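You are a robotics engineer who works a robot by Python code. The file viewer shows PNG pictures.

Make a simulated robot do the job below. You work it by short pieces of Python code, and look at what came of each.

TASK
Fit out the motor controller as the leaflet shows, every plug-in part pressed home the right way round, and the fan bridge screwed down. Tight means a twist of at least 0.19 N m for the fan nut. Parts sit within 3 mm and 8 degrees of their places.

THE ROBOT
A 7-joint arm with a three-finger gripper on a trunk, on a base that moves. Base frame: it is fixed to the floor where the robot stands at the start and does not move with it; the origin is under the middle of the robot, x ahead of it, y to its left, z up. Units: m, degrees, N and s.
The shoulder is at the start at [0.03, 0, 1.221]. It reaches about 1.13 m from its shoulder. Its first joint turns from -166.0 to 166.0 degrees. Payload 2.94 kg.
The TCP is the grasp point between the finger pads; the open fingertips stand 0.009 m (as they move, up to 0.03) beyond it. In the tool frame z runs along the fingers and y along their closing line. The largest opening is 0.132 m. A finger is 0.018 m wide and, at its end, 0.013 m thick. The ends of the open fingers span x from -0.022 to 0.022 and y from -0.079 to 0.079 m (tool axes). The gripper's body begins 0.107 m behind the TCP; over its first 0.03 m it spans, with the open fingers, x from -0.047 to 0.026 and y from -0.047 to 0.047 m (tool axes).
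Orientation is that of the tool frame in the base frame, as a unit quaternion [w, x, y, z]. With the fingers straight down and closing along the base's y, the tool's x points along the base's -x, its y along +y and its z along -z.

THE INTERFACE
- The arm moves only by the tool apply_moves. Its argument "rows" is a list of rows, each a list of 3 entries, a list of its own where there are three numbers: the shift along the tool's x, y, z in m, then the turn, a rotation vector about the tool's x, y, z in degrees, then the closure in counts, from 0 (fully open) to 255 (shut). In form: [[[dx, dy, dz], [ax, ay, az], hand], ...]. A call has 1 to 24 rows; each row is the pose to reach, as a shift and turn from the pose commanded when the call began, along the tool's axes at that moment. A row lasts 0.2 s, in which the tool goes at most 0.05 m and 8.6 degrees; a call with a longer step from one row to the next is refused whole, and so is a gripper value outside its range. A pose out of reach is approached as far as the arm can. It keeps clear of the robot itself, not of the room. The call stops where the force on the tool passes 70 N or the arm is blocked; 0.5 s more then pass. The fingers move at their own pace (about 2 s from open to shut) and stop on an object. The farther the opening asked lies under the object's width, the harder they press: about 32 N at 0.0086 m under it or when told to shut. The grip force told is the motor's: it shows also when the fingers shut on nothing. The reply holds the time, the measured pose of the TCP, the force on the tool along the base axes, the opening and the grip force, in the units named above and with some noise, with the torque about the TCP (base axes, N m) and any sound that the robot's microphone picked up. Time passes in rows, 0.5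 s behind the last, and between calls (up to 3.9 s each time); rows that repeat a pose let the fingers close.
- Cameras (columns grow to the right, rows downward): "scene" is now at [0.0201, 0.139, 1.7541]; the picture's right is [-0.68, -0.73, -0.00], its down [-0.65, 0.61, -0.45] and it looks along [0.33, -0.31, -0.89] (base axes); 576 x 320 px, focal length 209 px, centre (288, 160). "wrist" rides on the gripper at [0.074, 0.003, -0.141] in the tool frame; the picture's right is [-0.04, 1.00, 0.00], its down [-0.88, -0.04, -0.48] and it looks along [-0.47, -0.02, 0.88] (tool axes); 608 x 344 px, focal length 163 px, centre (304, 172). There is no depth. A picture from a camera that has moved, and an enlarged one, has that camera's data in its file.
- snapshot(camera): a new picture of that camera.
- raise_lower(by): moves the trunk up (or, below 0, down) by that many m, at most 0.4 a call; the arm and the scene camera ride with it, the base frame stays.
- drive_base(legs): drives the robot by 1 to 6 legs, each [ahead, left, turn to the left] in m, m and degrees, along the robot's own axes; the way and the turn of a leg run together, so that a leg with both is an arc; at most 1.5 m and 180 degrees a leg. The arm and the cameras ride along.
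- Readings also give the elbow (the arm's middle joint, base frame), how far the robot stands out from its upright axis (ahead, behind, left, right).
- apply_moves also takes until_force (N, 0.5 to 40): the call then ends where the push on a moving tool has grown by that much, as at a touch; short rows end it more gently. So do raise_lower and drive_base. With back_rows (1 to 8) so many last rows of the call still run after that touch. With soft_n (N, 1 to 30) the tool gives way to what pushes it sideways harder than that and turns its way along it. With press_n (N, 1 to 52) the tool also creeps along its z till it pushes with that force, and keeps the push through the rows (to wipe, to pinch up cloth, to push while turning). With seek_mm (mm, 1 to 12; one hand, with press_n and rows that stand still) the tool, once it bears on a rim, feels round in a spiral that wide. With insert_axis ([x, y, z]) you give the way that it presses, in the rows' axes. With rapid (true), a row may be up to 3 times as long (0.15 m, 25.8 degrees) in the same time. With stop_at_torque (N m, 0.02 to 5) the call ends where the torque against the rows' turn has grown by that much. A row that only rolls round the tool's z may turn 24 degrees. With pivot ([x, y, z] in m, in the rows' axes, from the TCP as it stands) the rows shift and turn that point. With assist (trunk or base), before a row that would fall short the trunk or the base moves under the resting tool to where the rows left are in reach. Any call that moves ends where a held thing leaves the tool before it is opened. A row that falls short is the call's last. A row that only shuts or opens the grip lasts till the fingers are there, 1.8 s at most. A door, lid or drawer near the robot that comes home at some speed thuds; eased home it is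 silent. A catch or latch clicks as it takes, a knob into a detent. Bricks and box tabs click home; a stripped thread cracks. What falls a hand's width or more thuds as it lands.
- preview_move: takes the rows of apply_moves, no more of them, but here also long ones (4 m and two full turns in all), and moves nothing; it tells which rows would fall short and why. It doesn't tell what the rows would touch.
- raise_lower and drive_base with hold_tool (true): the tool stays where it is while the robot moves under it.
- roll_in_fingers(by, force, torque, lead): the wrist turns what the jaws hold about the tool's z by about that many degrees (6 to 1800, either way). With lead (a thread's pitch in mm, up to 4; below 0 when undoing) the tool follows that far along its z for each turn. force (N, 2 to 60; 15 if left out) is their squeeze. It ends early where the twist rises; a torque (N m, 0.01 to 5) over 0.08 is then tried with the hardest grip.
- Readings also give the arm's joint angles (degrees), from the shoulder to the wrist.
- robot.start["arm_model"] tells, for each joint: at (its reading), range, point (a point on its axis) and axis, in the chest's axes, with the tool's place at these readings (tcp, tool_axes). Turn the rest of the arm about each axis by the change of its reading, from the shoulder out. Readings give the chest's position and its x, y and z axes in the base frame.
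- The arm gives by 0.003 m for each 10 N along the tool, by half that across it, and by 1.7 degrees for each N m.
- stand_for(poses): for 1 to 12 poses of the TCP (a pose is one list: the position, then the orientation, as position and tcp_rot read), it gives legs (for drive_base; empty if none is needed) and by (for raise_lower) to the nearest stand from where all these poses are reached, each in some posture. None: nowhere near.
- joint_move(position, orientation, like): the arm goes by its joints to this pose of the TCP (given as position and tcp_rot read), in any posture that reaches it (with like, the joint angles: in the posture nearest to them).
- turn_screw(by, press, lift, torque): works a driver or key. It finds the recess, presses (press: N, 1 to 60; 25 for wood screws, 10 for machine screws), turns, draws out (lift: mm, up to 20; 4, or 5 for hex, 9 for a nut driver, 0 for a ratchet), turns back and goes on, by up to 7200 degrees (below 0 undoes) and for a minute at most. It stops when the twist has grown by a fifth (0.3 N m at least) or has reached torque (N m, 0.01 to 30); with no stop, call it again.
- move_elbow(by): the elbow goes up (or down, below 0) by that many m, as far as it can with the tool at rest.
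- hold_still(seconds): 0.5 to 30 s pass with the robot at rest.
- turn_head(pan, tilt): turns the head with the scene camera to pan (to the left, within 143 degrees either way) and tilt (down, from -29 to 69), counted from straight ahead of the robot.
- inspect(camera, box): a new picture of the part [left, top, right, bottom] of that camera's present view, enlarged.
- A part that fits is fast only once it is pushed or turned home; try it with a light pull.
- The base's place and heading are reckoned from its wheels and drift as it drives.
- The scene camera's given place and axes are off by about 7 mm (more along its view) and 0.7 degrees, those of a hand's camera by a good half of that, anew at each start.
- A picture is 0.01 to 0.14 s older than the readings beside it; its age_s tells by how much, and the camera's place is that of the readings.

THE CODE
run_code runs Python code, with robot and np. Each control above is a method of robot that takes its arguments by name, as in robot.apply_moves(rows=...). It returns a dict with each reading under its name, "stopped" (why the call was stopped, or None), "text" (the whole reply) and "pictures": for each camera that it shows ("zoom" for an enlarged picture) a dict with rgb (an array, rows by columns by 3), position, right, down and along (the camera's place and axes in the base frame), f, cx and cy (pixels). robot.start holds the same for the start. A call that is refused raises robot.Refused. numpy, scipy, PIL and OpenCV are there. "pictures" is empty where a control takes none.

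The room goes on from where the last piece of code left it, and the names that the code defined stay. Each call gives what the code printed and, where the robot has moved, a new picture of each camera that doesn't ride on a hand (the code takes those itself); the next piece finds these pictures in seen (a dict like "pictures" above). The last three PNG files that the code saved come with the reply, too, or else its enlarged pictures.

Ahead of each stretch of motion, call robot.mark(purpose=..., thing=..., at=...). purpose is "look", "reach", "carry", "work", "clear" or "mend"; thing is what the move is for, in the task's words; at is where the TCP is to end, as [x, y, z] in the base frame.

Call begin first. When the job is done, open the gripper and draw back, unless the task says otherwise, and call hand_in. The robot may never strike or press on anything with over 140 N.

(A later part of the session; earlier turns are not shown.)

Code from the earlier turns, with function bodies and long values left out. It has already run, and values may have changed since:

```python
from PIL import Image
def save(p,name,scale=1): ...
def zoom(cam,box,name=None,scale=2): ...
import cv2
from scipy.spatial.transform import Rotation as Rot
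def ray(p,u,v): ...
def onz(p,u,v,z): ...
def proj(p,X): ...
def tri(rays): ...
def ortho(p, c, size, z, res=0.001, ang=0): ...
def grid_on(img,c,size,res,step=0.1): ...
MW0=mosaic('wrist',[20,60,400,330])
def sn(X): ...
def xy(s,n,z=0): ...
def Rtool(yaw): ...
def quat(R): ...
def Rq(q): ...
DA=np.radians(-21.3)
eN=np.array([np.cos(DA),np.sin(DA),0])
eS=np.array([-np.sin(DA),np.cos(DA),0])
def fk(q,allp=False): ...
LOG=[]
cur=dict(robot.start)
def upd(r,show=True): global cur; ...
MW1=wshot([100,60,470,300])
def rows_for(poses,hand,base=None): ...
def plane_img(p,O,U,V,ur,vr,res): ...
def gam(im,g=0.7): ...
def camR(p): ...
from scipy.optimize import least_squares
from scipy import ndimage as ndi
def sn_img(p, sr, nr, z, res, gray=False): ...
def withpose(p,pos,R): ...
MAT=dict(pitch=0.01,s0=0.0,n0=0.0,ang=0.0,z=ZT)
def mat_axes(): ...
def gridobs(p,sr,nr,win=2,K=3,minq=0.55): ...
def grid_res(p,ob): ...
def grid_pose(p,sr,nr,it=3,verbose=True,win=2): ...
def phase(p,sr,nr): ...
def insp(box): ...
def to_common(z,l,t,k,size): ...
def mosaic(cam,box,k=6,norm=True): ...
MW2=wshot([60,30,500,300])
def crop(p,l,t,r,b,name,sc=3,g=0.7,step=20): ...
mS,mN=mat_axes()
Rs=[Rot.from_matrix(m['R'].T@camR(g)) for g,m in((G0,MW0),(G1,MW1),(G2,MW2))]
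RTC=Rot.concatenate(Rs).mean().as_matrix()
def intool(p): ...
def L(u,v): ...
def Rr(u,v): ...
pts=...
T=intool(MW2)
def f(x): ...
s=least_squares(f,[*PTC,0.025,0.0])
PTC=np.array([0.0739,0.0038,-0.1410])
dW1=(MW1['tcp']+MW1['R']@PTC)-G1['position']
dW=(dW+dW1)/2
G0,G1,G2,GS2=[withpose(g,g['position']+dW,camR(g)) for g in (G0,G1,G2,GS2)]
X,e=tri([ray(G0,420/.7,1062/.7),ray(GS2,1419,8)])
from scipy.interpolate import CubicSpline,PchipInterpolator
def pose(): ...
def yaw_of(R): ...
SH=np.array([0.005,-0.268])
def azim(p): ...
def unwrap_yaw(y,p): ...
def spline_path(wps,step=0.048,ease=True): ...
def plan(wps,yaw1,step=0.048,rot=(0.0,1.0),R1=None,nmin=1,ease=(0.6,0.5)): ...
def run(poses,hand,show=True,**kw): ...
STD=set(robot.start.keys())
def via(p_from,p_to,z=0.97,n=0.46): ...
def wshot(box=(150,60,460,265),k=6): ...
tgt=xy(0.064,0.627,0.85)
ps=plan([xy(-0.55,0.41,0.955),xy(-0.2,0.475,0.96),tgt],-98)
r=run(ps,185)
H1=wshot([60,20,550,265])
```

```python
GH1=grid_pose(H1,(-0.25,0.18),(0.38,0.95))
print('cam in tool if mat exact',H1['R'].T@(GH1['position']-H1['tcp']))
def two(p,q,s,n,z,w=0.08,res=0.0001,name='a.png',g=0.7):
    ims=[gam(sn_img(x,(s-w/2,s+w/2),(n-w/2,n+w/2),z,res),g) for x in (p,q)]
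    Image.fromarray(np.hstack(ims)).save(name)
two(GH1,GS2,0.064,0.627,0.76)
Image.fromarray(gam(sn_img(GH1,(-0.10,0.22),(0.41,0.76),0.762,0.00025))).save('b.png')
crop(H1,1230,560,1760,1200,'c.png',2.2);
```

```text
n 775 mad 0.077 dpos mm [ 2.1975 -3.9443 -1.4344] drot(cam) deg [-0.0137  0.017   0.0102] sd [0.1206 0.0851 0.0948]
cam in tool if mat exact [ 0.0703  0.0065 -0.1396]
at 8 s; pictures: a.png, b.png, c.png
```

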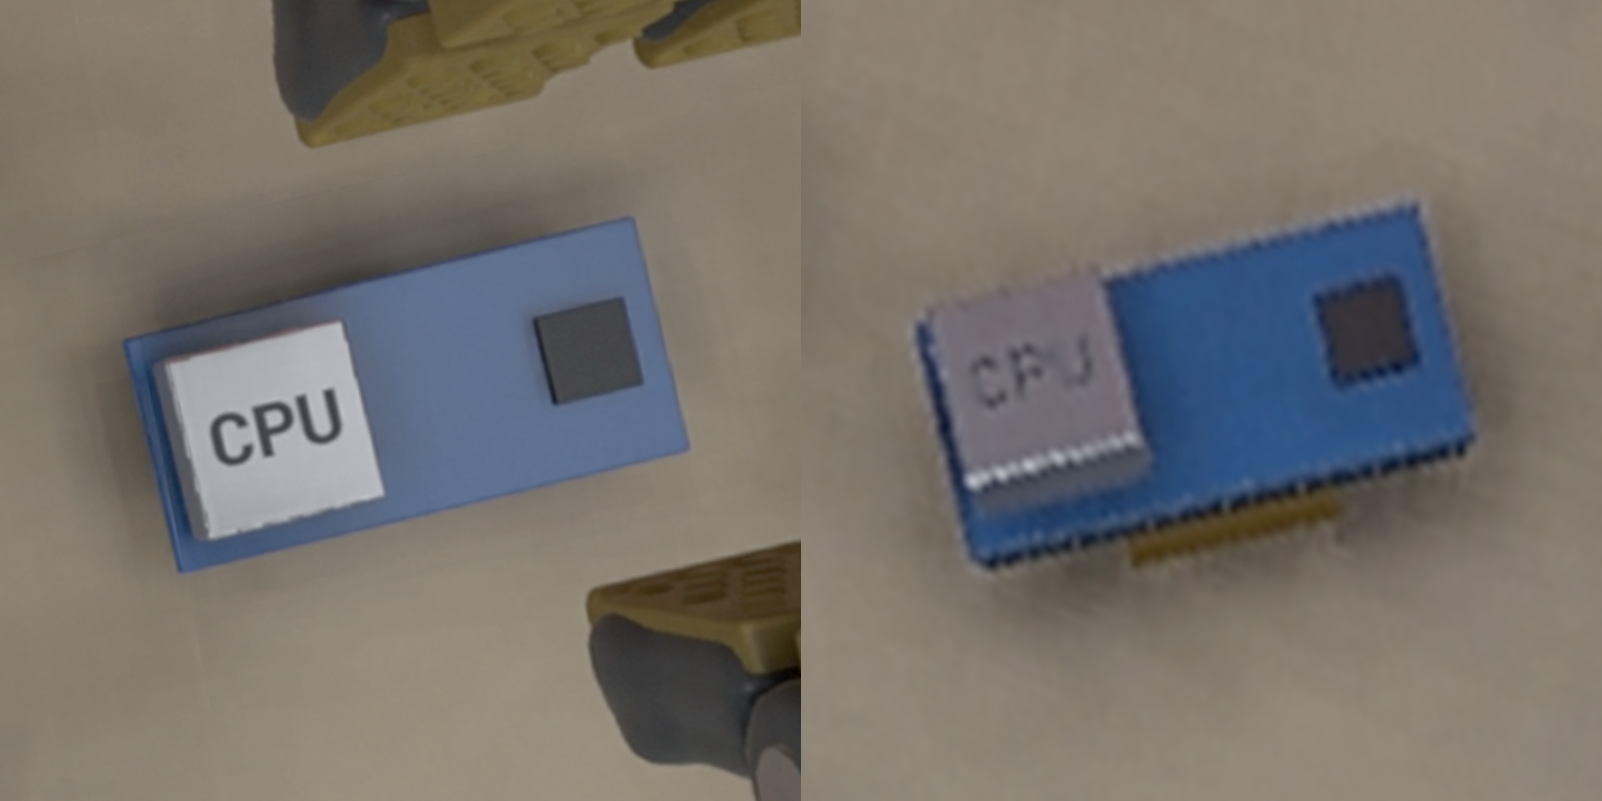

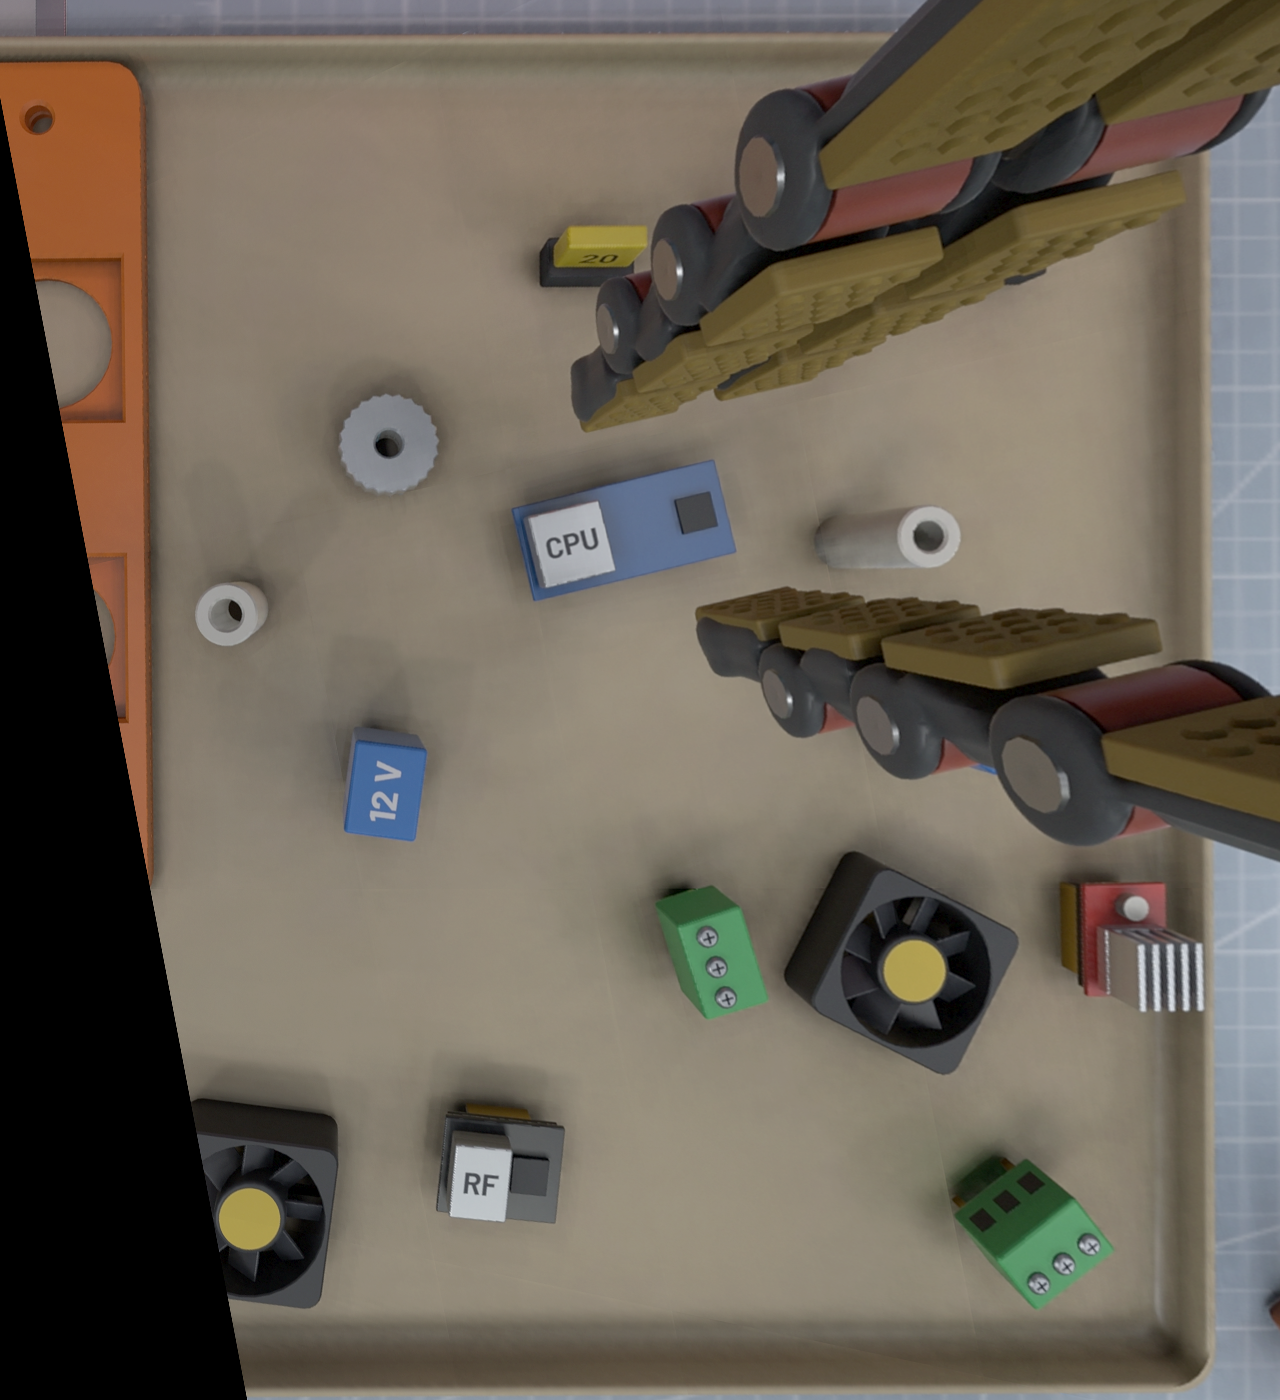

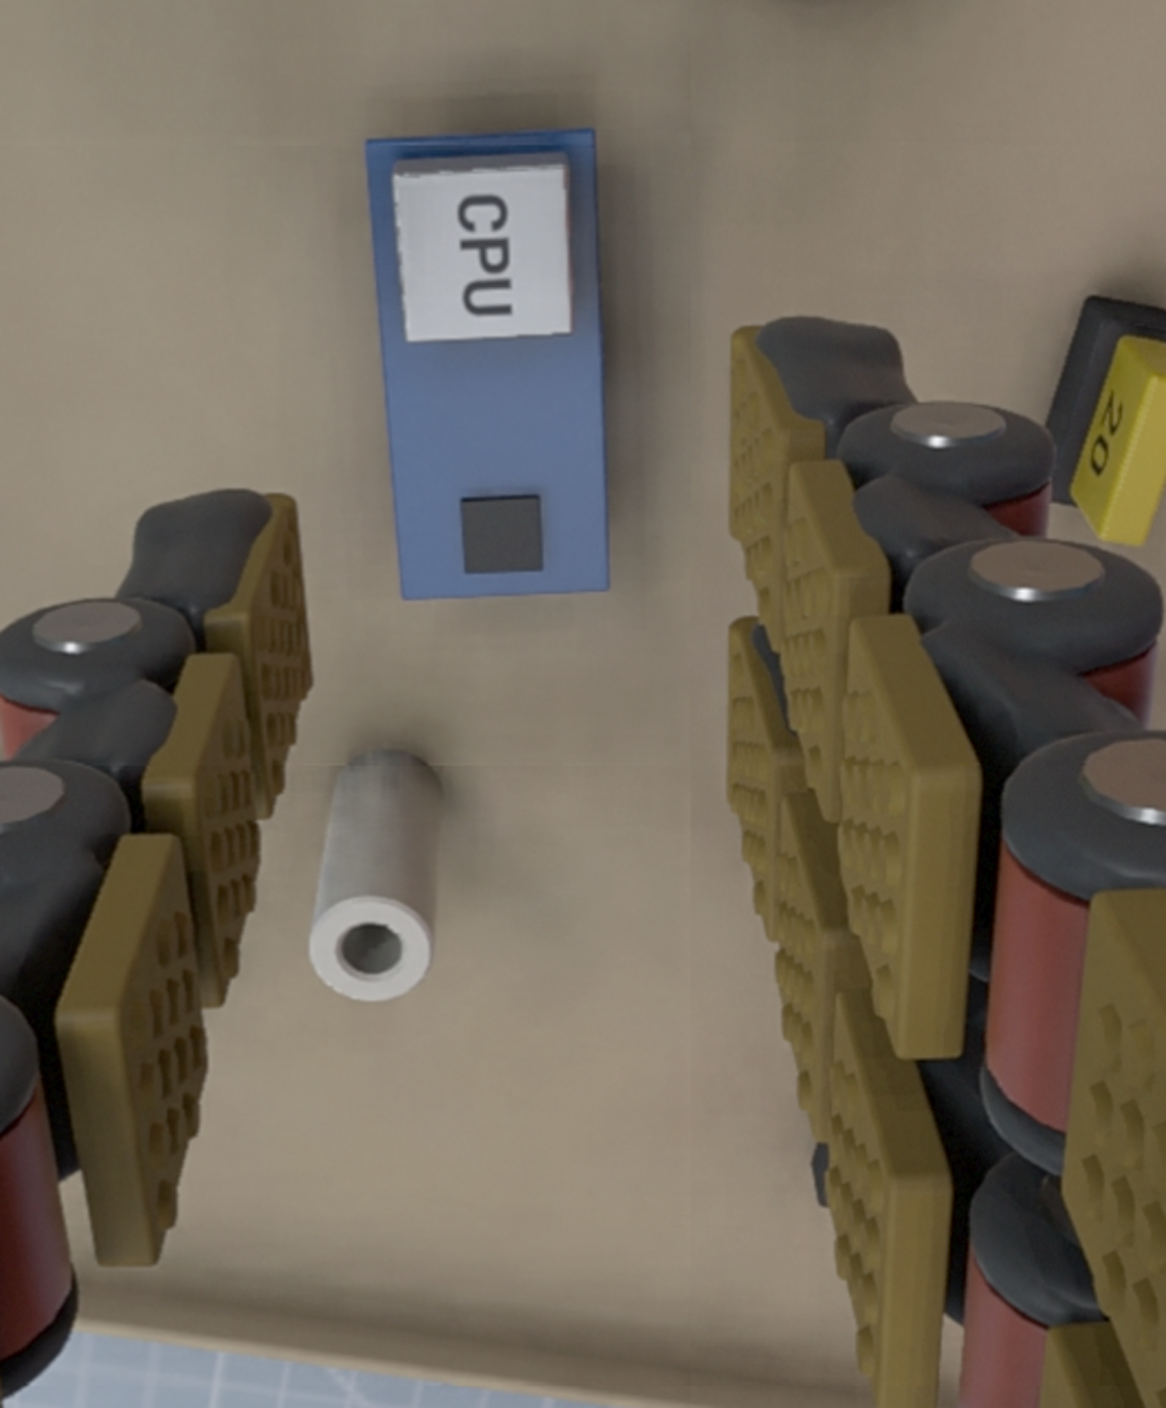

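```python
def C(u,v): return (1230+u/2.2,560+v/2.2)
T=intool(H1)
tips=[(C(293,496),0.009,-1),(C(314,689),-0.009,-1),(C(732,330),0.022,1),(C(729,532),0.004,1),(C(730,620),-0.004,1),(C(727,805),-0.022,1)]
for uv,x,sg in tips:
    o,d=ray(T,*uv);print(x,sg,(o+d*(x-o[0])/d[0])*1e3)
def f(x): return np.concatenate([proj(T,[xx+x[2],x[1]+sg*x[3],x[0]])-np.array(uv) for uv,xx,sg in tips])
s=least_squares(f,[0.028,0,0,0.018]);print('ztip,yc,xc,halfw',s.x*1e3,np.round(s.fun,1))
# CPU corners from the two straightened views
def snpt(s,n,z,w,res,u,v): return xy(s+w/2-u*res,n+w/2-v*res,z)
def rayto(p,X): d=X-p['position'];return p['position'],d/np.linalg.norm(d)
def tri2(p,q,s,n,z,a,b,w=0.08,res=0.0001):
    X,e=tri([rayto(p,snpt(s,n,z,w,res,*a)),rayto(q,snpt(s,n,z,w,res,b[0]-w/res,b[1]))]);return sn(X)*1e3,np.round(e[0]*1e3,2)
for a,b in [((634,217),(1419,205)),((689,449),(1474,437)),((186,570),(972,557)),((589,350),(1367,331)),((276,428),(1033,378)),((342,322),(1100,273)),((384,495),(1141,438))]:
    print(tri2(GH1,GS2,0.064,0.627,0.76,a,b))
# a spacer's foot and the tray
def B(u,v): return xy(0.22-u*0.00025,0.76-v*0.00025,0.762)
def A(u,v): return xy(0.40-u*0.00032,0.80-v*0.00032,0.762)
def tri3(b,a):
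    X,e=tri([rayto(GH1,B(*b)),rayto(GS2,A(*a))]);return sn(X)*1e3,np.round(e[0]*1e3,2)
for nm,b,a in [('sp1',(226,614),(722,551)),('sp2',(929,537),(1225,495)),('nut',(388,444),(862,466)),('relay',(385,791),(847,701)),('term',(717,968),(1097,843)),('term2',(1064,1264),(1357,1064)),('fan',(914,971),(1268,875)),('fan2',(249,1219),(755,1066)),('pot',(1135,908),(1438,823)),('RF',(481,1184),(929,1026)),('f20',(607,236),(1018,295)),('bridgehole',(38,119),(592,220)),('rim',(1200,1372),(1500,1205)),('RFpcb',(555,1223),(997,1076)),('drvpcb',(1165,884),(1470,814)),('fuseholder',(541,286),(998,361))]:
    print(nm,tri3(b,a))
```

```text
0.009 -1 [  9.     -18.5326  31.0655]
-0.009 -1 [ -9.     -18.3377  30.6351]
0.022 1 [22.     18.5103 30.1313]
0.004 1 [ 4.     18.3791 31.2516]
-0.004 1 [-4.     18.4295 30.7259]
-0.022 1 [-22.      18.1141  29.9579]
ztip,yc,xc,halfw [29.8395 -0.0018  0.3303 18.3109] [ 0.4  0.7 -0.4  0.3 -1.  -1.3  0.3  1.2 -0.2  0.4  1.  -1.2]
(array([ 41.6264, 644.9703, 762.3323]), np.float64(0.05))
(array([ 36.1427, 621.9818, 762.1579]), np.float64(0.1))
(array([ 86.0927, 609.9563, 762.3163]), np.float64(0.19))
(array([ 46.5652, 631.7024, 763.4447]), np.float64(0.09))
(array([ 78.6923, 623.8598, 768.2502]), np.float64(0.11))
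(array([ 72.1799, 634.1852, 768.1811]), np.float64(0.05))
(array([ 68.1303, 617.565 , 768.4736]), np.float64(0.16))
sp1 (array([160.7187, 607.5896, 786.6654]), np.float64(0.01))
sp2 (array([  4.1962, 624.7577, 787.0083]), np.float64(0.02))
nut (array([123.2048, 648.5247, 765.4275]), np.float64(0.02))
relay (array([124.5509, 566.1102, 777.8815]), np.float64(0.2))
term (array([ 46.3023, 523.404 , 774.6891]), np.float64(0.16))
term2 (array([-35.6371, 453.6195, 774.7594]), np.float64(0.08))
fan (array([ -6.3315, 518.4928, 765.0931]), np.float64(0.2))
fan2 (array([157.4449, 457.4417, 765.0802]), np.float64(0.04))
pot (array([-60.4082, 534.4488, 765.8513]), np.float64(0.07))
RF (array([100.9237, 468.4709, 768.7163]), np.float64(0.05))
f20 (array([ 71.6776, 696.8592, 773.5293]), np.float64(0.14))
bridgehole (array([211.3363, 731.387 , 759.6946]), np.float64(0.1))
rim (array([-80.5232, 415.4973, 760.6575]), np.float64(0.78))
RFpcb (array([ 81.1154, 455.0935, 762.9514]), np.float64(0.41))
drvpcb (array([-70.5008, 539.1952, 762.7247]), np.float64(0.09))
fuseholder (array([ 82.7165, 691.273 , 752.7945]), np.float64(0.16))
at 8 s; pictures: none, as the robot has not moved
```

```python
OFF=np.zeros(3);ROFF=np.eye(3)
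def pose(): return np.array(cur['position'],float)+OFF,ROFF@Rq(cur['tcp_rot'])
def toolpose(p):
    Rt=camR(p)@RTC.T; return p['position']-Rt@PTC,Rt
def fix(p):
    global OFF,ROFF
    pt,Rt=toolpose(p);OFF=pt-np.array(cur['position']);ROFF=Rt@Rq(cur['tcp_rot']).T
    print('fix: tcp sn',sn(pt)*1e3,'yaw(desk) %.2f'%(yaw_of(Rt)-np.degrees(DA)),'tilt',np.degrees(sn(Rt[:,2])[:2]),'OFF sn',sn(OFF)*1e3,'ROFF',np.degrees(Rot.from_matrix(ROFF).as_rotvec()))
def cnt(w): return float(np.clip(255*(1-w/0.1323),0,255))
DAd=float(np.degrees(DA));ZTIP=0.030
fix(GH1)
ang=np.degrees(np.arctan2(621.98-609.96,86.09-36.14));print(ang)
# part frame: u to the right, v to the back, turned by ang (ccw) from the desk's axes
def uv_axes(ang): a=np.radians(ang);return -eS*np.cos(a)+eN*np.sin(a),eN*np.cos(a)+eS*np.sin(a)
U,V=uv_axes(ang)
cpu_c=xy(0.06386,0.6275,0.7623)
g=cpu_c-U*0.0150+np.array([0,0,ZTIP+0.0010]);print(sn(g))
robot.mark(purpose='reach',thing='CPU module',at=list(map(float,g-OFF)))
ps=plan([g+[0,0,0.025],g],DAd+ang-90,step=0.014,rot=(0,0.5),ease=(1,0.4))
r=run(ps,cnt(0.027))
H2=wshot([120,40,500,265]);GH2=grid_pose(H2,(-0.25,0.18),(0.38,0.95));print(sn(toolpose(GH2)[0]),sn(pose()[0]))
crop(H2,850,430,1400,1000,'a.png',2.2);
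```

```text
fix: tcp sn [ 64.486  630.0516 849.3833] yaw(desk) -76.57 tilt [-0.2659  0.0172] OFF sn [-2.9007  3.5332 -1.4167] ROFF [-0.0171 -0.017  -0.0008]
13.530435119739657
[0.0784 0.624  0.7933]
t 9.9 pos [ 0.6093 -0.1509  0.7936] sn [0.0807 0.6225] F [-1.1, -0.1, 0.3] M [0.0, -0.01, 0.0] w 0.0263 gf 0.2 stop None
{"joints allow a turn about the tool's z of": [60.0, -280.0]}
n 245 mad 0.076 dpos mm [-1.2438  0.5913  1.0233] drot(cam) deg [0.0846 0.1663 0.0065] sd [0.36   0.1494 0.2431]
[0.0782 0.6251 0.7931] [0.0778 0.626  0.7922]
at 10 s; pictures: scene, a.png
```

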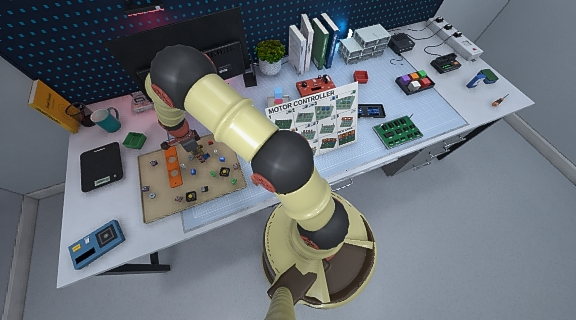

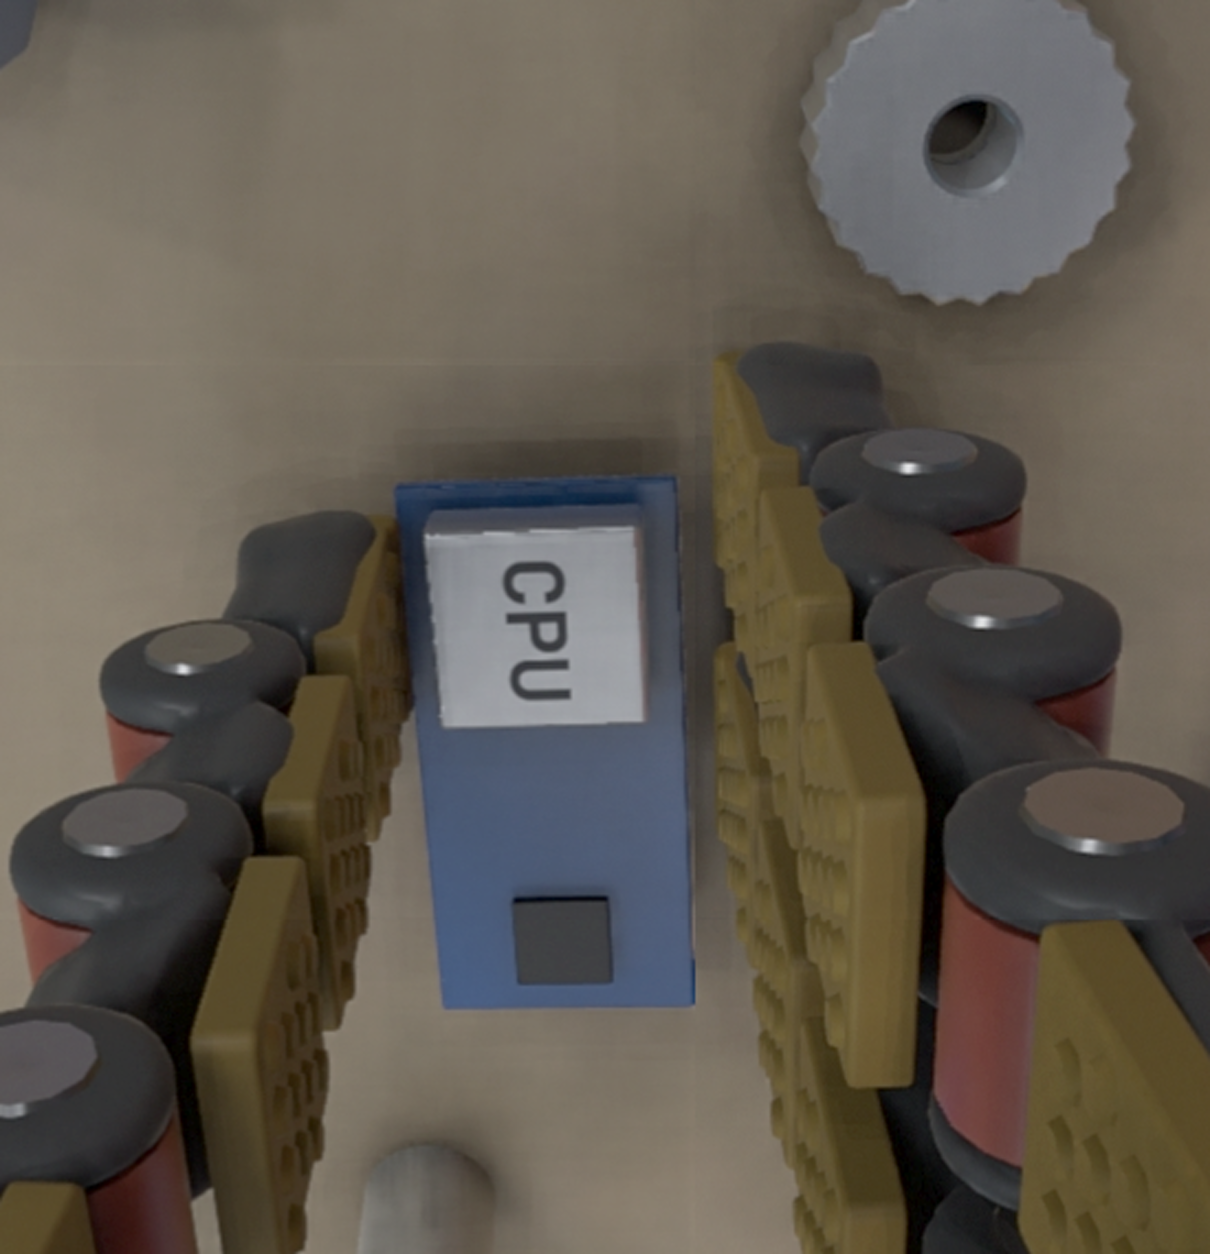

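```python
def tool_img(p,z,xr=(-0.045,0.035),yr=(-0.03,0.03),res=0.0001,g=0.7):
    T=intool(p);xs=np.arange(xr[1],xr[0],-res)-res/2;ys=np.arange(yr[0],yr[1],res)+res/2
    Y,X=np.meshgrid(ys,xs);q=proj(T,np.stack([X,Y,np.full_like(X,z)],-1)).astype(np.float32)
    return gam(cv2.remap(np.asarray(p['rgb']),q[...,0]-.5,q[...,1]-.5,cv2.INTER_CUBIC),g)
def rect_segs(cx,cy,lx,ly,z,which='NSEW',trim=0.0008):
    a,b=lx/2,ly/2;t=trim
    d=dict(N=[(-a+t,b),(a-t,b)],S=[(-a+t,-b),(a-t,-b)],E=[(a,-b+t),(a,b-t)],W=[(-a,-b+t),(-a,b-t)])
    return [np.array([[cx+x,cy+y,z] for x,y in d[k]]) for k in which]
def edge_fit(p,model,x0,rng=(8,4,2.5),sig=0.9,n=24,minstr=0.012):
    # model(x)-> list of 3D segments in the frame of p's camera data
    img=np.log(np.asarray(p['rgb']).astype(np.float32)+12);x=np.array(x0,float)
    for R_ in rng:
        obs=[];segs=model(x)
        for i,sg in enumerate(segs):
            ab=proj(p,sg);t=ab[1]-ab[0];Lp=np.linalg.norm(t);t/=Lp;nr=np.array([-t[1],t[0]])
            m=int(np.clip(Lp/8,3,n));off=np.arange(-R_-4,R_+4.01,0.25)
            for f_ in (np.arange(m)+.5)/m:
                c=proj(p,sg[0]+(sg[1]-sg[0])*f_)
                Pp=c+off[:,None,None]*nr+np.linspace(-3,3,7)[None,:,None]*t
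                pr=cv2.remap(img,(Pp[...,0]-.5).astype(np.float32),(Pp[...,1]-.5).astype(np.float32),cv2.INTER_LINEAR).mean(1)
                gr=np.linalg.norm(ndi.gaussian_filter1d(pr,sig*4,axis=0,order=1),axis=1)*4
                w=gr*np.exp(-0.5*(off/R_)**2);w[abs(off)>R_]=0;k=np.argmax(w)
                while 0<k<len(off)-1 and max(gr[k-1],gr[k+1])>gr[k]: k+=1 if gr[k+1]>gr[k-1] else -1
                if gr[k]>minstr and abs(off[k])<=R_: obs.append((i,f_,c+off[k]*nr,nr))
        def res(x):
            S=model(x);return np.array([(proj(p,S[i][0]+(S[i][1]-S[i][0])*f_)-c)@nr for i,f_,c,nr in obs])
        s=least_squares(res,x,loss='cauchy',f_scale=0.6,x_scale='jac');x=s.x
    return x,float(np.median(abs(s.fun))),len(obs)
def overlay(p,segs,name='a.png',sc=4,pad=40,g=0.7,segs2=()):
    P=np.concatenate([proj(p,s) for s in list(segs)+list(segs2)]);l,t=np.maximum(P.min(0)-pad,0).astype(int);r,b=(P.max(0)+pad).astype(int)
    sc=min(sc,1400/(r-l),1200/(b-t))
    im=np.ascontiguousarray(crop(p,l,t,r,b,None,sc,g))
    for S,col in((segs,(255,0,0)),(segs2,(0,255,255))):
        for s in S:
            q=(proj(p,s)-[l,t])*sc-.5
            for k in range(len(q)-1):
                for f_ in np.linspace(0,1,max(2,int(np.linalg.norm(q[k+1]-q[k])/7))):
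                    cv2.circle(im,tuple(np.round((q[k]+(q[k+1]-q[k])*f_)*16).astype(int).tolist()),14,col,-1,cv2.LINE_AA,4)
    if name: Image.fromarray(im).save(name)
    return im
def place_t(segs,x,y,z,a,flip=1):
    # part frame (u right, v back, w up) into the tool frame; flip=1: u=-x_tool, v=+y_tool ; mm and degrees
    c,s=np.cos(np.radians(a)),np.sin(np.radians(a));M=np.array([[c,-s,0],[s,c,0],[0,0,1]])@np.diag([-flip,flip,-1])
    return [S@M.T+np.array([x,y,z])*1e-3 for S in segs]
def cpu_segs(L=51.4,W=23.6): return rect_segs(0,0,L*1e-3,W*1e-3,0,'NSEW')
T=intool(H2)
x,m,n=edge_fit(T,lambda x:place_t(cpu_segs(x[3],x[4]),x[0],x[1],30.8,x[2]),[-15,-1.3,0,51.4,23.6]);print(x,m,n)
overlay(T,place_t(cpu_segs(x[3],x[4]),x[0],x[1],30.8,x[2]),'a.png')
fix(GH2)
robot.mark(purpose='reach',thing='CPU module',at=list(map(float,cur['position'])))
r=upd(robot.apply_moves(rows=[[[0,-0.001,0],[0,0,0],cnt(0.011)]]*5))
H3=wshot([200,110,410,230]);T=intool(H3)
x,m,n=edge_fit(T,lambda x:place_t(cpu_segs(x[3],x[4]),x[0],x[1],30.8,x[2]),[-15,0,0,51.4,23.6]);print(x,m,n)
overlay(T,place_t(cpu_segs(x[3],x[4]),x[0],x[1],30.8,x[2]),'b.png',pad=80);
```

```text
[-14.7591  -1.4767  -0.411   53.205   23.6222] 0.33266215106301733 75
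fix: tcp sn [ 78.2255 625.0689 793.0954] yaw(desk) -76.66 tilt [ 0.0532 -0.0015] OFF sn [-2.5113  2.5748 -0.5046] ROFF [ 0.0389 -0.1796  0.0718]
t 11.0 pos [ 0.6071 -0.1512  0.7937] sn [0.0797 0.6206] F [0.2, -0.4, 3.8] M [-0.02, 0.01, -0.03] w 0.0216 gf 31.7 stop None
[-15.0165  -0.524    3.8758  52.23    22.9934] 0.7668061234038841 59
at 11 s; pictures: scene, a.png, b.png
```

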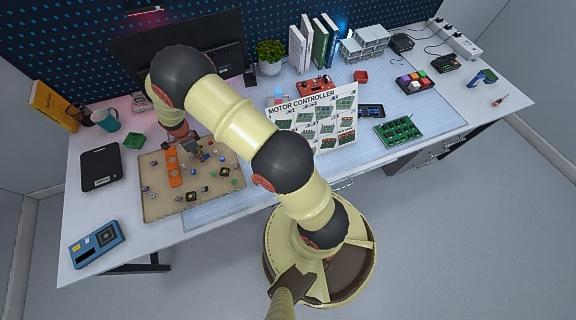

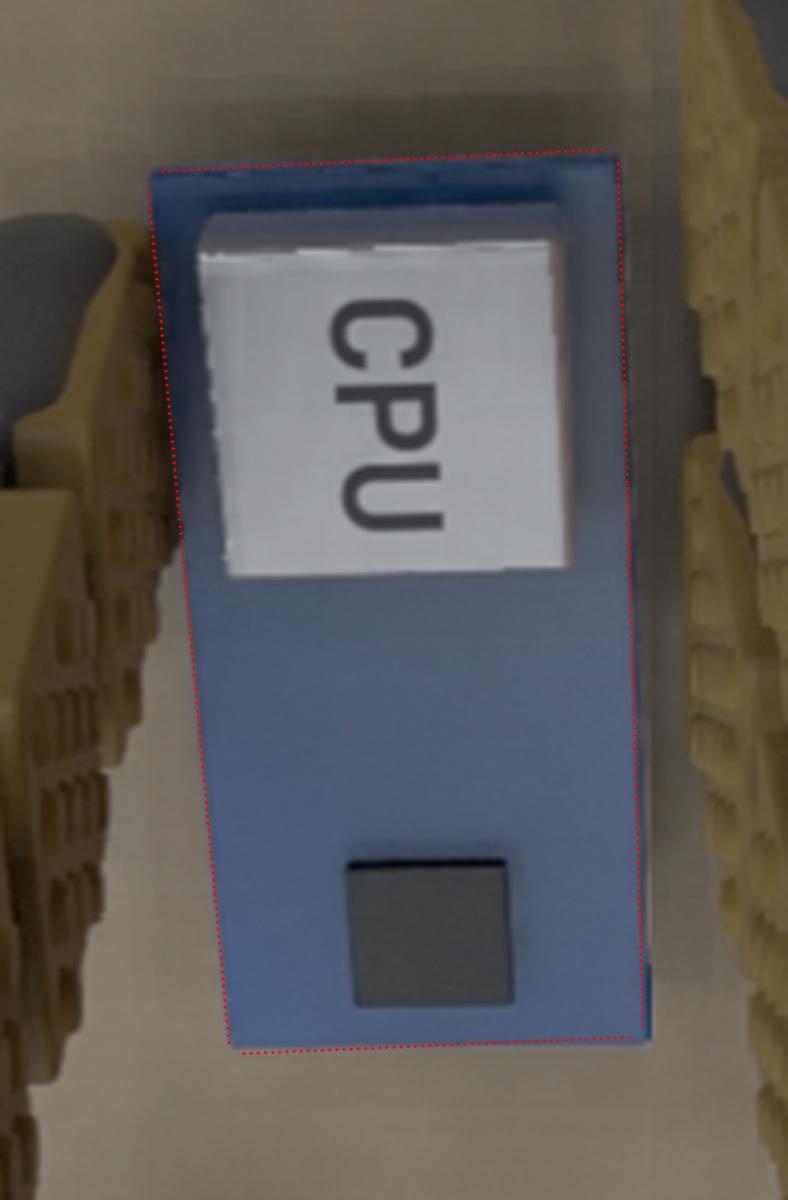

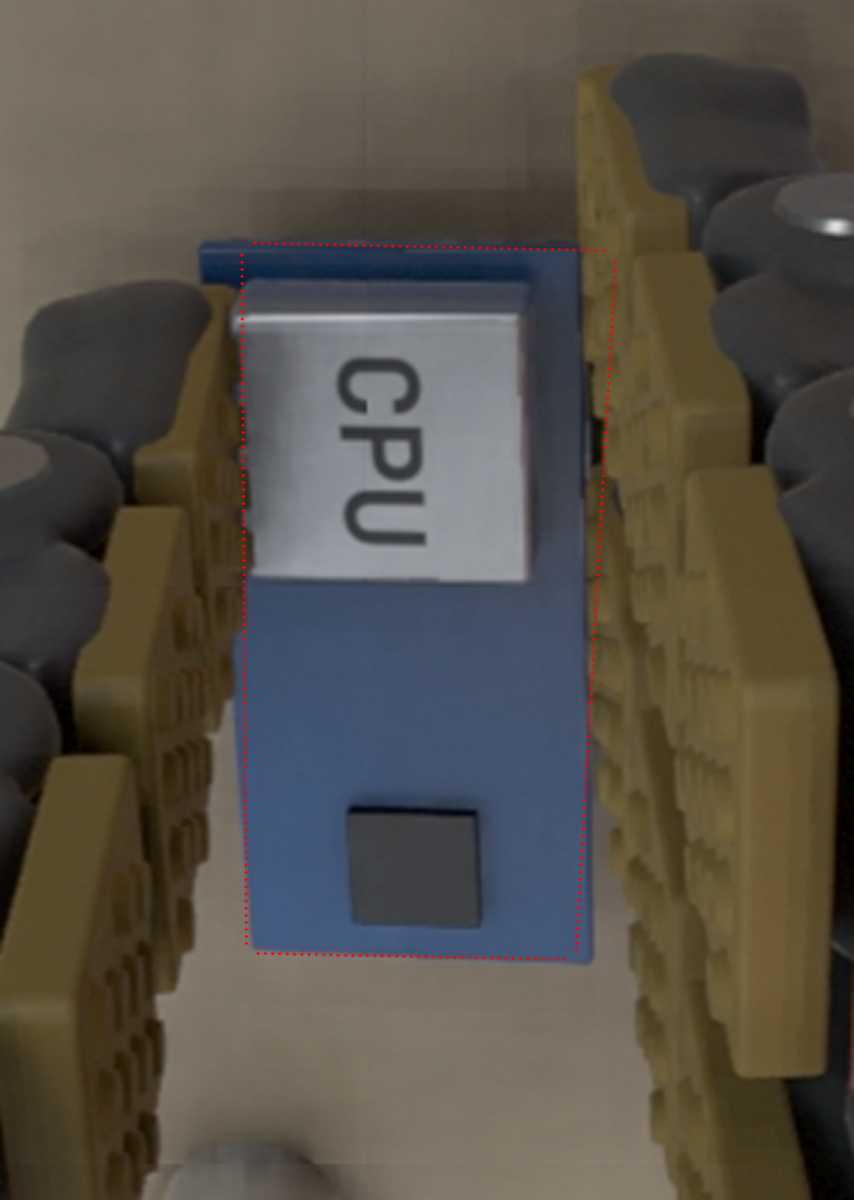

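```python
robot.mark(purpose='mend',thing='CPU module',at=list(map(float,np.array(cur['position'])+[0,0,0.002])))
h=cnt(0.028)
r=upd(robot.apply_moves(rows=[[[0,0,0],[0,0,0],h],[[0,0,-0.001],[0,0,0],h],[[0,0,-0.002],[0,0,0],h]]))
H4=wshot([120,40,500,265]);GH4=grid_pose(H4,(-0.25,0.18),(0.38,0.95));print(sn(toolpose(GH4)[0]),sn(pose()[0]))
T=intool(H4)
x,m,n=edge_fit(T,lambda x:place_t(cpu_segs(x[3],x[4]),x[0],x[1],32.8,x[2]),[-15,-1,0,52,23.6],rng=(14,6,2.5));print(x,m,n)
overlay(T,place_t(cpu_segs(x[3],x[4]),x[0],x[1],32.8,x[2]),'b.png',pad=90);
```

```text
t 13.1 pos [ 0.6056 -0.153   0.7973] sn [0.0774 0.6198] F [-0.3, -0.3, 0.0] M [0.0, 0.0, 0.05] w 0.0276 gf 0.0 stop None
n 264 mad 0.076 dpos mm [ 1.5886  1.0271 -0.2574] drot(cam) deg [-0.2371  0.0403 -0.1448] sd [0.3264 0.1457 0.2293]
[0.0759 0.6237 0.7968] [0.0749 0.6224 0.7968]
[-15.4791  -0.5391  -1.2029  53.7963  23.0828] 0.8483427120856566 48
at 13 s; pictures: scene, b.png
```

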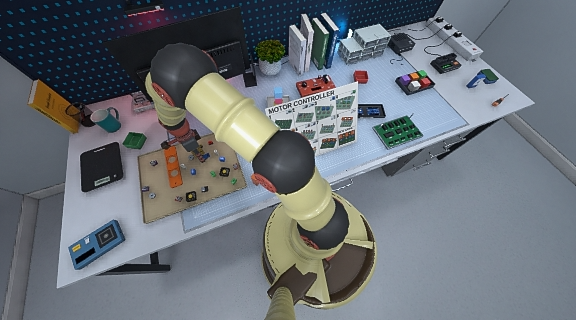

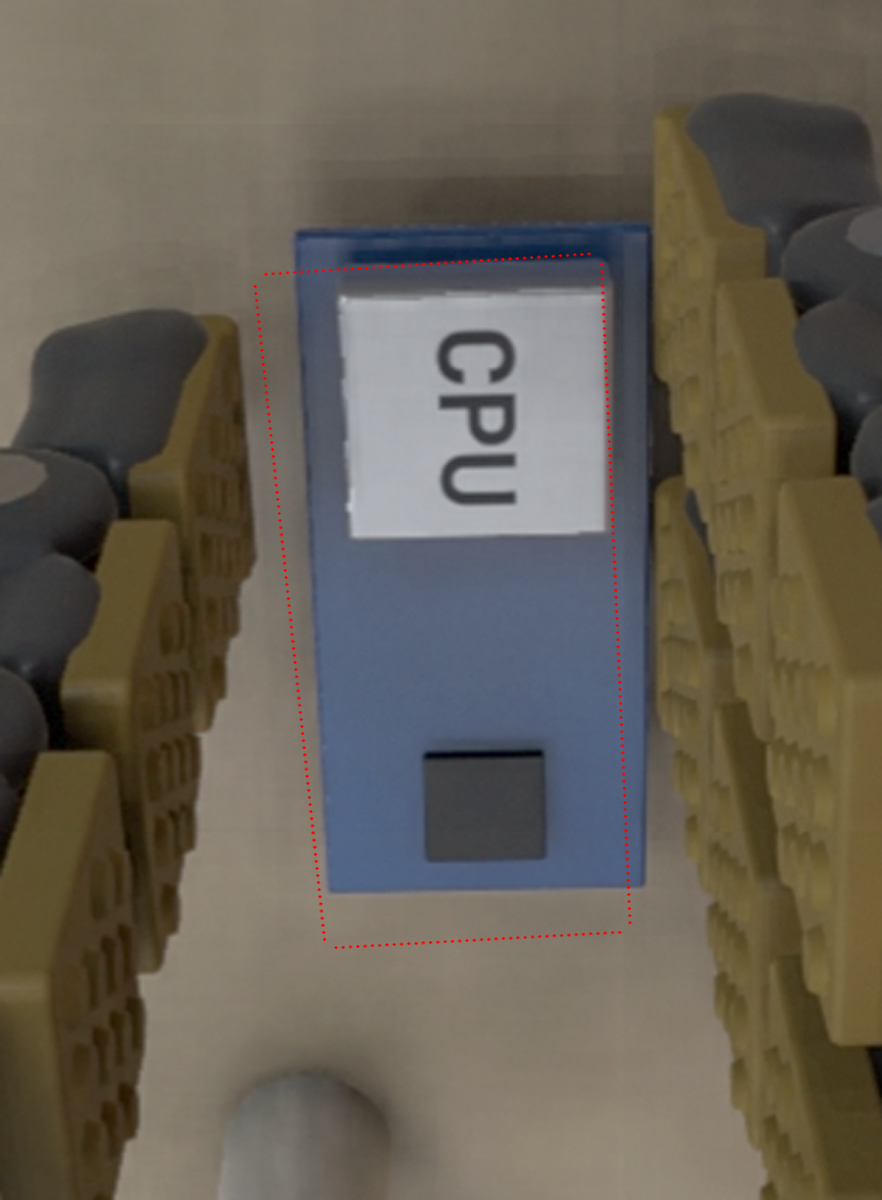

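```python
for l in LOG[2:]: print({k:l[k] for k in ('time_s','position','tcp_rot','joint angles','chest position','robot x, y, heading','trunk travel left (down, up)')})
H5=wshot([120,40,500,265]);GH5=grid_pose(H5,(-0.25,0.18),(0.38,0.95));print(sn(toolpose(GH5)[0]),sn(toolpose(GH4)[0]))
for h_ in (H1,H2,H3,H4,H5):
    pos,R=h_['nom'];Rt=R@RTC.T;print(sn(pos-Rt@PTC)*1e3,sn(h_['tcp'])*1e3)
T=intool(H5)
x,m,n=edge_fit(T,lambda x:place_t(cpu_segs(x[3],x[4]),x[0],x[1],34.5,x[2]),[-12.5,1.6,0,52,23.6],rng=(8,4,2.5));print(x,m,n)
overlay(T,place_t(cpu_segs(x[3],x[4]),x[0],x[1],34.5,x[2]),'b.png',pad=90);
```

```text
{'time_s': 8.5, 'position': [0.6082, -0.1648, 0.8508], 'tcp_rot': [0.001, 0.754, 0.657, -0.002], 'joint angles': [-9.6, 27.9, 26.6, 86.2, -0.1, 39.2, 107.7], 'chest position': [-0.0184, -0.2656, 1.1193], 'robot x, y, heading': [-0.0252, -0.2668, 0.1], 'trunk travel left (down, up)': [-0.185, 0.355]}
{'time_s': 9.9, 'position': [0.6093, -0.1509, 0.7936], 'tcp_rot': [-0.001, 0.755, 0.656, -0.001], 'joint angles': [-10.8, 32.8, 28.4, 83.9, 0.3, 34.6, 108.6], 'chest position': [-0.0188, -0.2656, 1.1193], 'robot x, y, heading': [-0.0251, -0.2668, 0.1], 'trunk travel left (down, up)': [-0.185, 0.355]}
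{'time_s': 11.0, 'position': [0.6071, -0.1512, 0.7937], 'tcp_rot': [-0.002, 0.755, 0.656, -0.001], 'joint angles': [-10.9, 32.8, 28.4, 83.9, 0.3, 34.8, 108.7], 'chest position': [-0.0189, -0.2657, 1.1193], 'robot x, y, heading': [-0.0251, -0.2668, 0.1], 'trunk travel left (down, up)': [-0.185, 0.355]}
{'time_s': 13.1, 'position': [0.6056, -0.153, 0.7973], 'tcp_rot': [-0.003, 0.756, 0.655, 0.002], 'joint angles': [-10.7, 32.1, 28.5, 84.4, 0.6, 34.6, 108.2], 'chest position': [-0.0186, -0.2657, 1.1193], 'robot x, y, heading': [-0.0251, -0.2668, 0.1], 'trunk travel left (down, up)': [-0.185, 0.355]}
n 281 mad 0.079 dpos mm [ 1.7172  1.0524 -0.3385] drot(cam) deg [-0.2548  0.0249 -0.1372] sd [0.3161 0.1426 0.2197]
[0.0759 0.6238 0.7968] [0.0759 0.6237 0.7968]
[ 66.562  626.341  849.0718] [ 67.3867 626.5184 850.8   ]
[ 77.9841 621.5557 792.9326] [ 77.8361 626.0272 792.1833]
[ 78.1168 620.5543 793.948 ] [ 77.1468 623.1281 793.1954]
[ 77.4801 620.3698 795.9504] [ 74.9249 622.3844 796.7954]
[ 77.4801 620.3698 795.9504] [ 74.9249 622.3844 796.7954]
[-12.9492   1.2711   1.242   52.1954  23.7356] 0.1775835636056388 75
at 13 s; pictures: b.png
```

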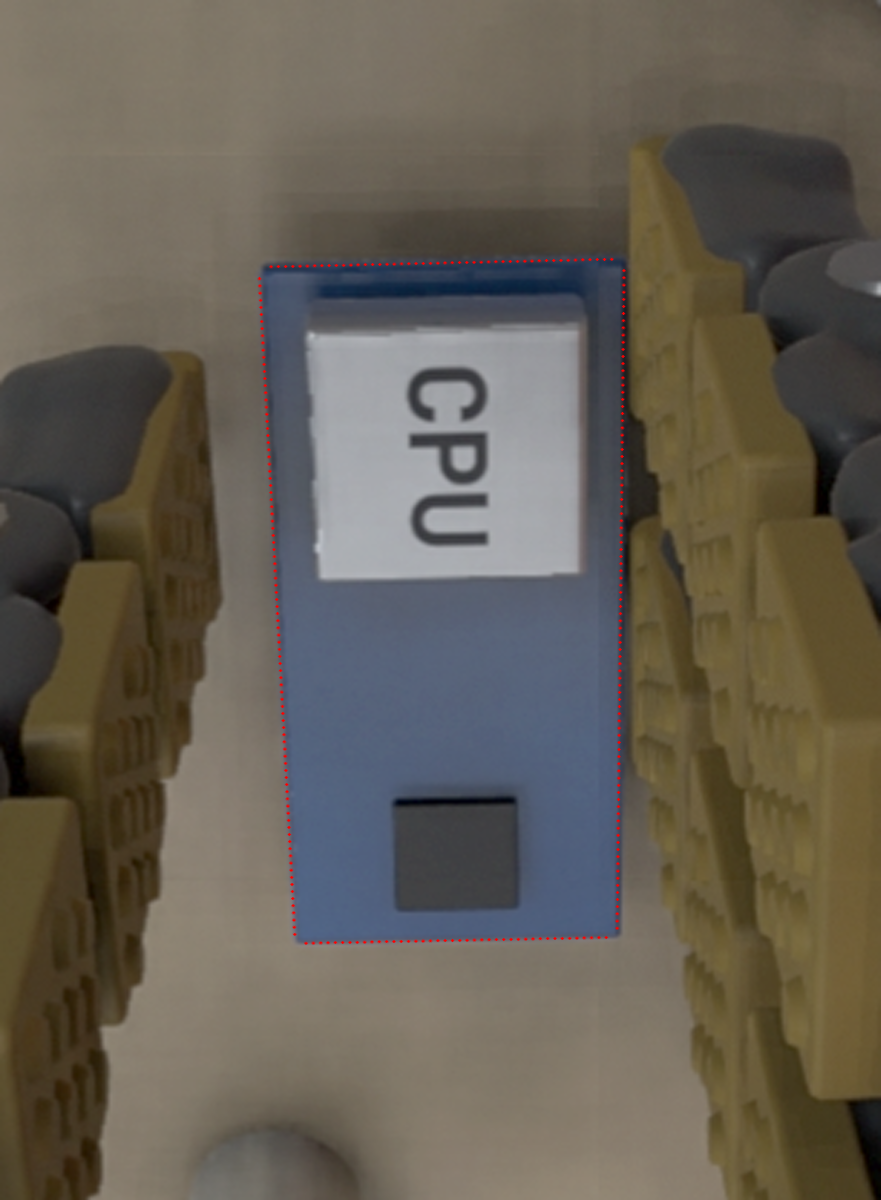

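```python
ZTIP=0.0312
fix(GH5)
robot.mark(purpose='mend',thing='CPU module',at=list(map(float,np.array(cur['position'])+[0,0,-0.002])))
d=[0.0018,0.0013,0.0019];a=[0,0,1.2]
r=upd(robot.apply_moves(rows=[[d,a,cnt(0.0276)],[d,a,cnt(0.0276)],[d,a,cnt(0.011)],[d,a,cnt(0.011)]]))
H6=wshot([200,110,410,230]);T=intool(H6)
def cpu_in(L=52.0,W=23.7):
    a,b=L/2e3,W/2e3
    return rect_segs(0,0,L*1e-3,W*1e-3,0,'EW')+[np.array([[0.010,b,0],[a-.001,b,0]]),np.array([[0.0,-b,0],[a-.001,-b,0]])]
x,m,n=edge_fit(T,lambda x:place_t(cpu_in(x[3],x[4]),x[0],x[1],32.6,x[2]),[-14.7,0,0,52,23.7]);print(x,m,n)
overlay(T,place_t(cpu_in(x[3],x[4]),x[0],x[1],32.6,x[2]),'b.png',pad=80);
```

```text
fix: tcp sn [ 75.9232 623.7829 796.7822] yaw(desk) -76.68 tilt [ 0.2062 -0.04  ] OFF sn [-1.513   3.9732 -0.5178] ROFF [-0.2031 -0.0907  0.2058]
t 15.1 pos [ 0.6086 -0.1502  0.7933] sn [0.0811 0.6216] F [0.0, 0.4, 0.3] M [-0.02, 0.0, -0.03] w 0.0183 gf 19.2 stop None
[-15.3735   0.1023   0.7466  52.3831  24.6612] 0.0921805749845765 44
at 15 s; pictures: scene, b.png
```

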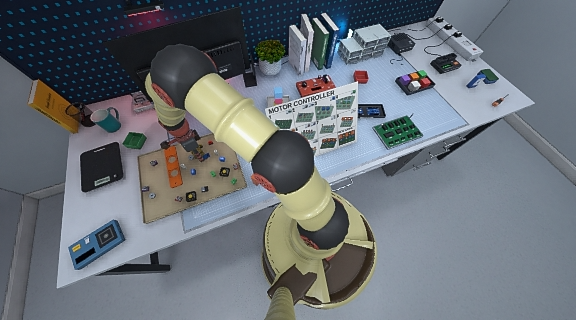

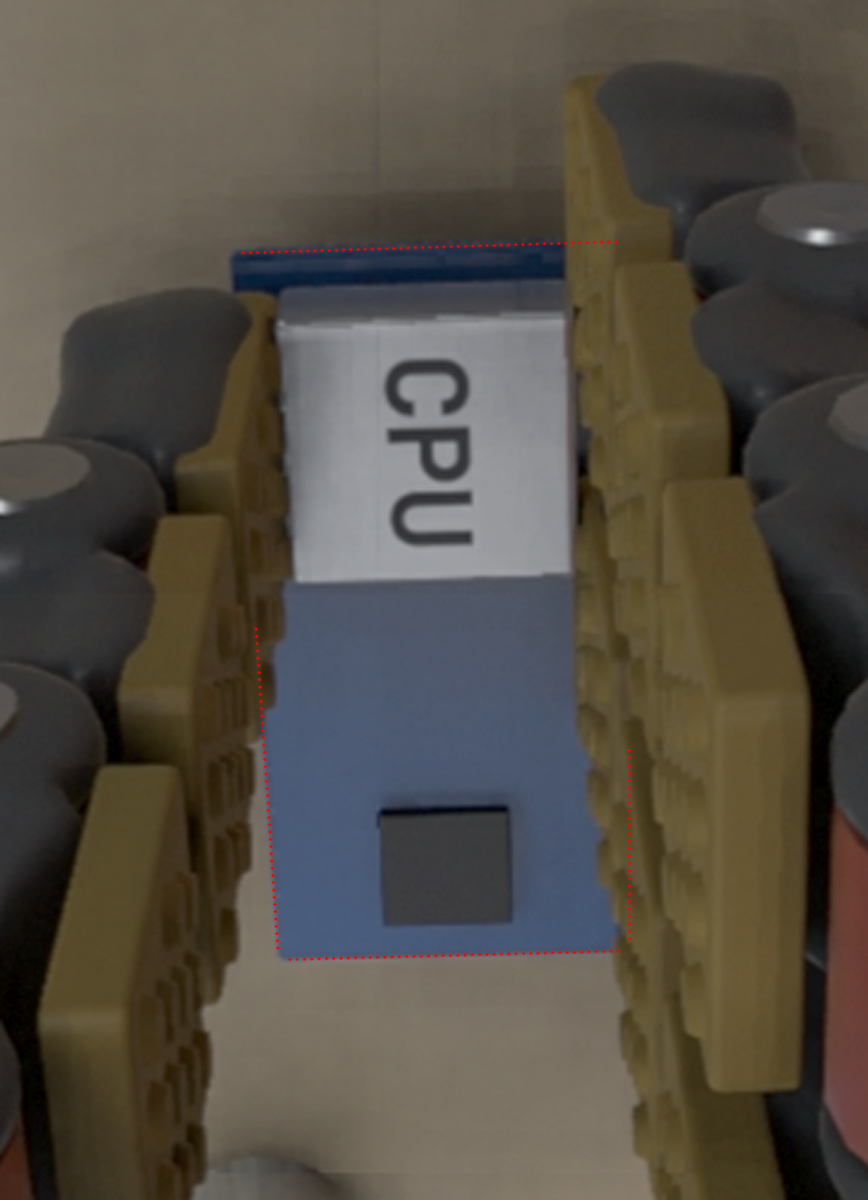

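```python
SOCK0=dict(J1=(386.5,373.5,21.6,30),J2=(597,375.5,21.6,30),J3=(807,377.5,21.6,30),J4=(1017.5,379.5,21.6,30),CPU=(355,633,49.7,25.6),RF=(688.5,635.5,29.7,25.6),K1=(932.5,638.5,23.6,18.5),K2=(1154,640.5,23.6,18.5),F5=(254,876,21.6,10),F10=(452.5,878,21.6,10),F20=(652,880,21.6,10),IN=(897,881,25.5,17.7),OUT=(1141,883.5,25.5,17.7))
def place_w(segs,s,n,z,ang):
    U,V=uv_axes(ang);M=np.stack([U,V,[0,0,1]],1);return [S@M.T+xy(s*1e-3,n*1e-3,z*1e-3) for S in segs]
dsn=sn(dW)*1e3
res_={}
for k,(u,v,l,w) in SOCK0.items():
    s0=-770-u*.18+dsn[0];n0=530-v*.18+dsn[1];row=[]
    for nm,g in(('G0',G0),('G1',G1),('G2',G2)):
        if (nm=='G1' and k in('J1','J2')) or (nm=='G2' and k in('J1','J2','CPU')): row.append([np.nan]*5);continue
        x,m,n=edge_fit(g,lambda x:place_w(rect_segs(0,0,x[2]*1e-3,x[3]*1e-3,0),x[0],x[1],770.4,-0.55),[s0,n0,l,w],rng=(3,2,1.5));row.append([*x,m])
    res_[k]=np.array(row);print(k,np.round(res_[k],1).tolist())
print([sn(g['position']) for g in (G0,G1,G2)])
```

```text
J1 [[-841.1, 460.1, 21.7, 29.7, 0.2], [nan, nan, nan, nan, nan], [nan, nan, nan, nan, nan]]
J2 [[-879.3, 459.8, 22.3, 29.5, 0.2], [nan, nan, nan, nan, nan], [nan, nan, nan, nan, nan]]
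J3 [[-917.6, 459.5, 21.9, 29.7, 0.2], [-917.1, 459.7, 21.8, 29.6, 0.2], [-917.2, 459.5, 21.6, 29.6, 0.0]]
J4 [[-955.5, 459.2, 21.7, 29.7, 0.0], [-955.2, 459.3, 21.8, 29.7, 0.2], [-955.1, 459.2, 21.7, 29.7, 0.1]]
CPU [[-835.7, 413.2, 49.6, 25.7, 0.1], [-836.0, 413.4, 49.6, 25.8, 0.1], [nan, nan, nan, nan, nan]]
RF [[-896.0, 412.8, 29.8, 25.7, 0.2], [-895.9, 412.9, 29.7, 25.8, 0.0], [-895.8, 412.8, 29.6, 25.6, 0.2]]
K1 [[-940.1, 412.4, 23.9, 18.7, 0.2], [-939.8, 412.5, 23.8, 18.8, 0.2], [-939.7, 412.4, 23.7, 18.7, 0.0]]
K2 [[-980.0, 412.0, 23.7, 18.7, 0.0], [-979.9, 412.2, 23.7, 18.8, 0.1], [-979.7, 412.1, 23.7, 18.7, 0.1]]
F5 [[-817.3, 369.5, 21.6, 9.8, 0.0], [-817.7, 369.7, 21.5, 9.9, 0.1], [-817.7, 369.6, 21.4, 9.7, 0.2]]
F10 [[-853.4, 369.2, 22.1, 9.7, 0.0], [-853.5, 369.2, 21.6, 9.4, 0.0], [-853.5, 369.3, 21.6, 9.6, 0.2]]
F20 [[-889.6, 368.9, 21.6, 9.7, 0.0], [-889.5, 369.1, 21.6, 9.8, 0.0], [-889.4, 368.9, 21.6, 9.6, 0.1]]
IN [[-933.6, 368.5, 25.8, 17.7, 0.2], [-933.5, 368.7, 25.7, 17.8, 0.0], [-933.4, 368.6, 25.7, 17.7, 0.1]]
OUT [[-977.5, 368.1, 25.7, 17.7, 0.2], [-977.4, 368.3, 25.8, 17.7, 0.0], [-977.3, 368.2, 25.8, 17.7, 0.2]]
[array([-0.4819,  0.1647,  1.1438]), array([-0.7387,  0.2382,  1.1438]), array([-0.7379,  0.238 ,  1.0448])]
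at 15 s; pictures: none, as the robot has not moved
```

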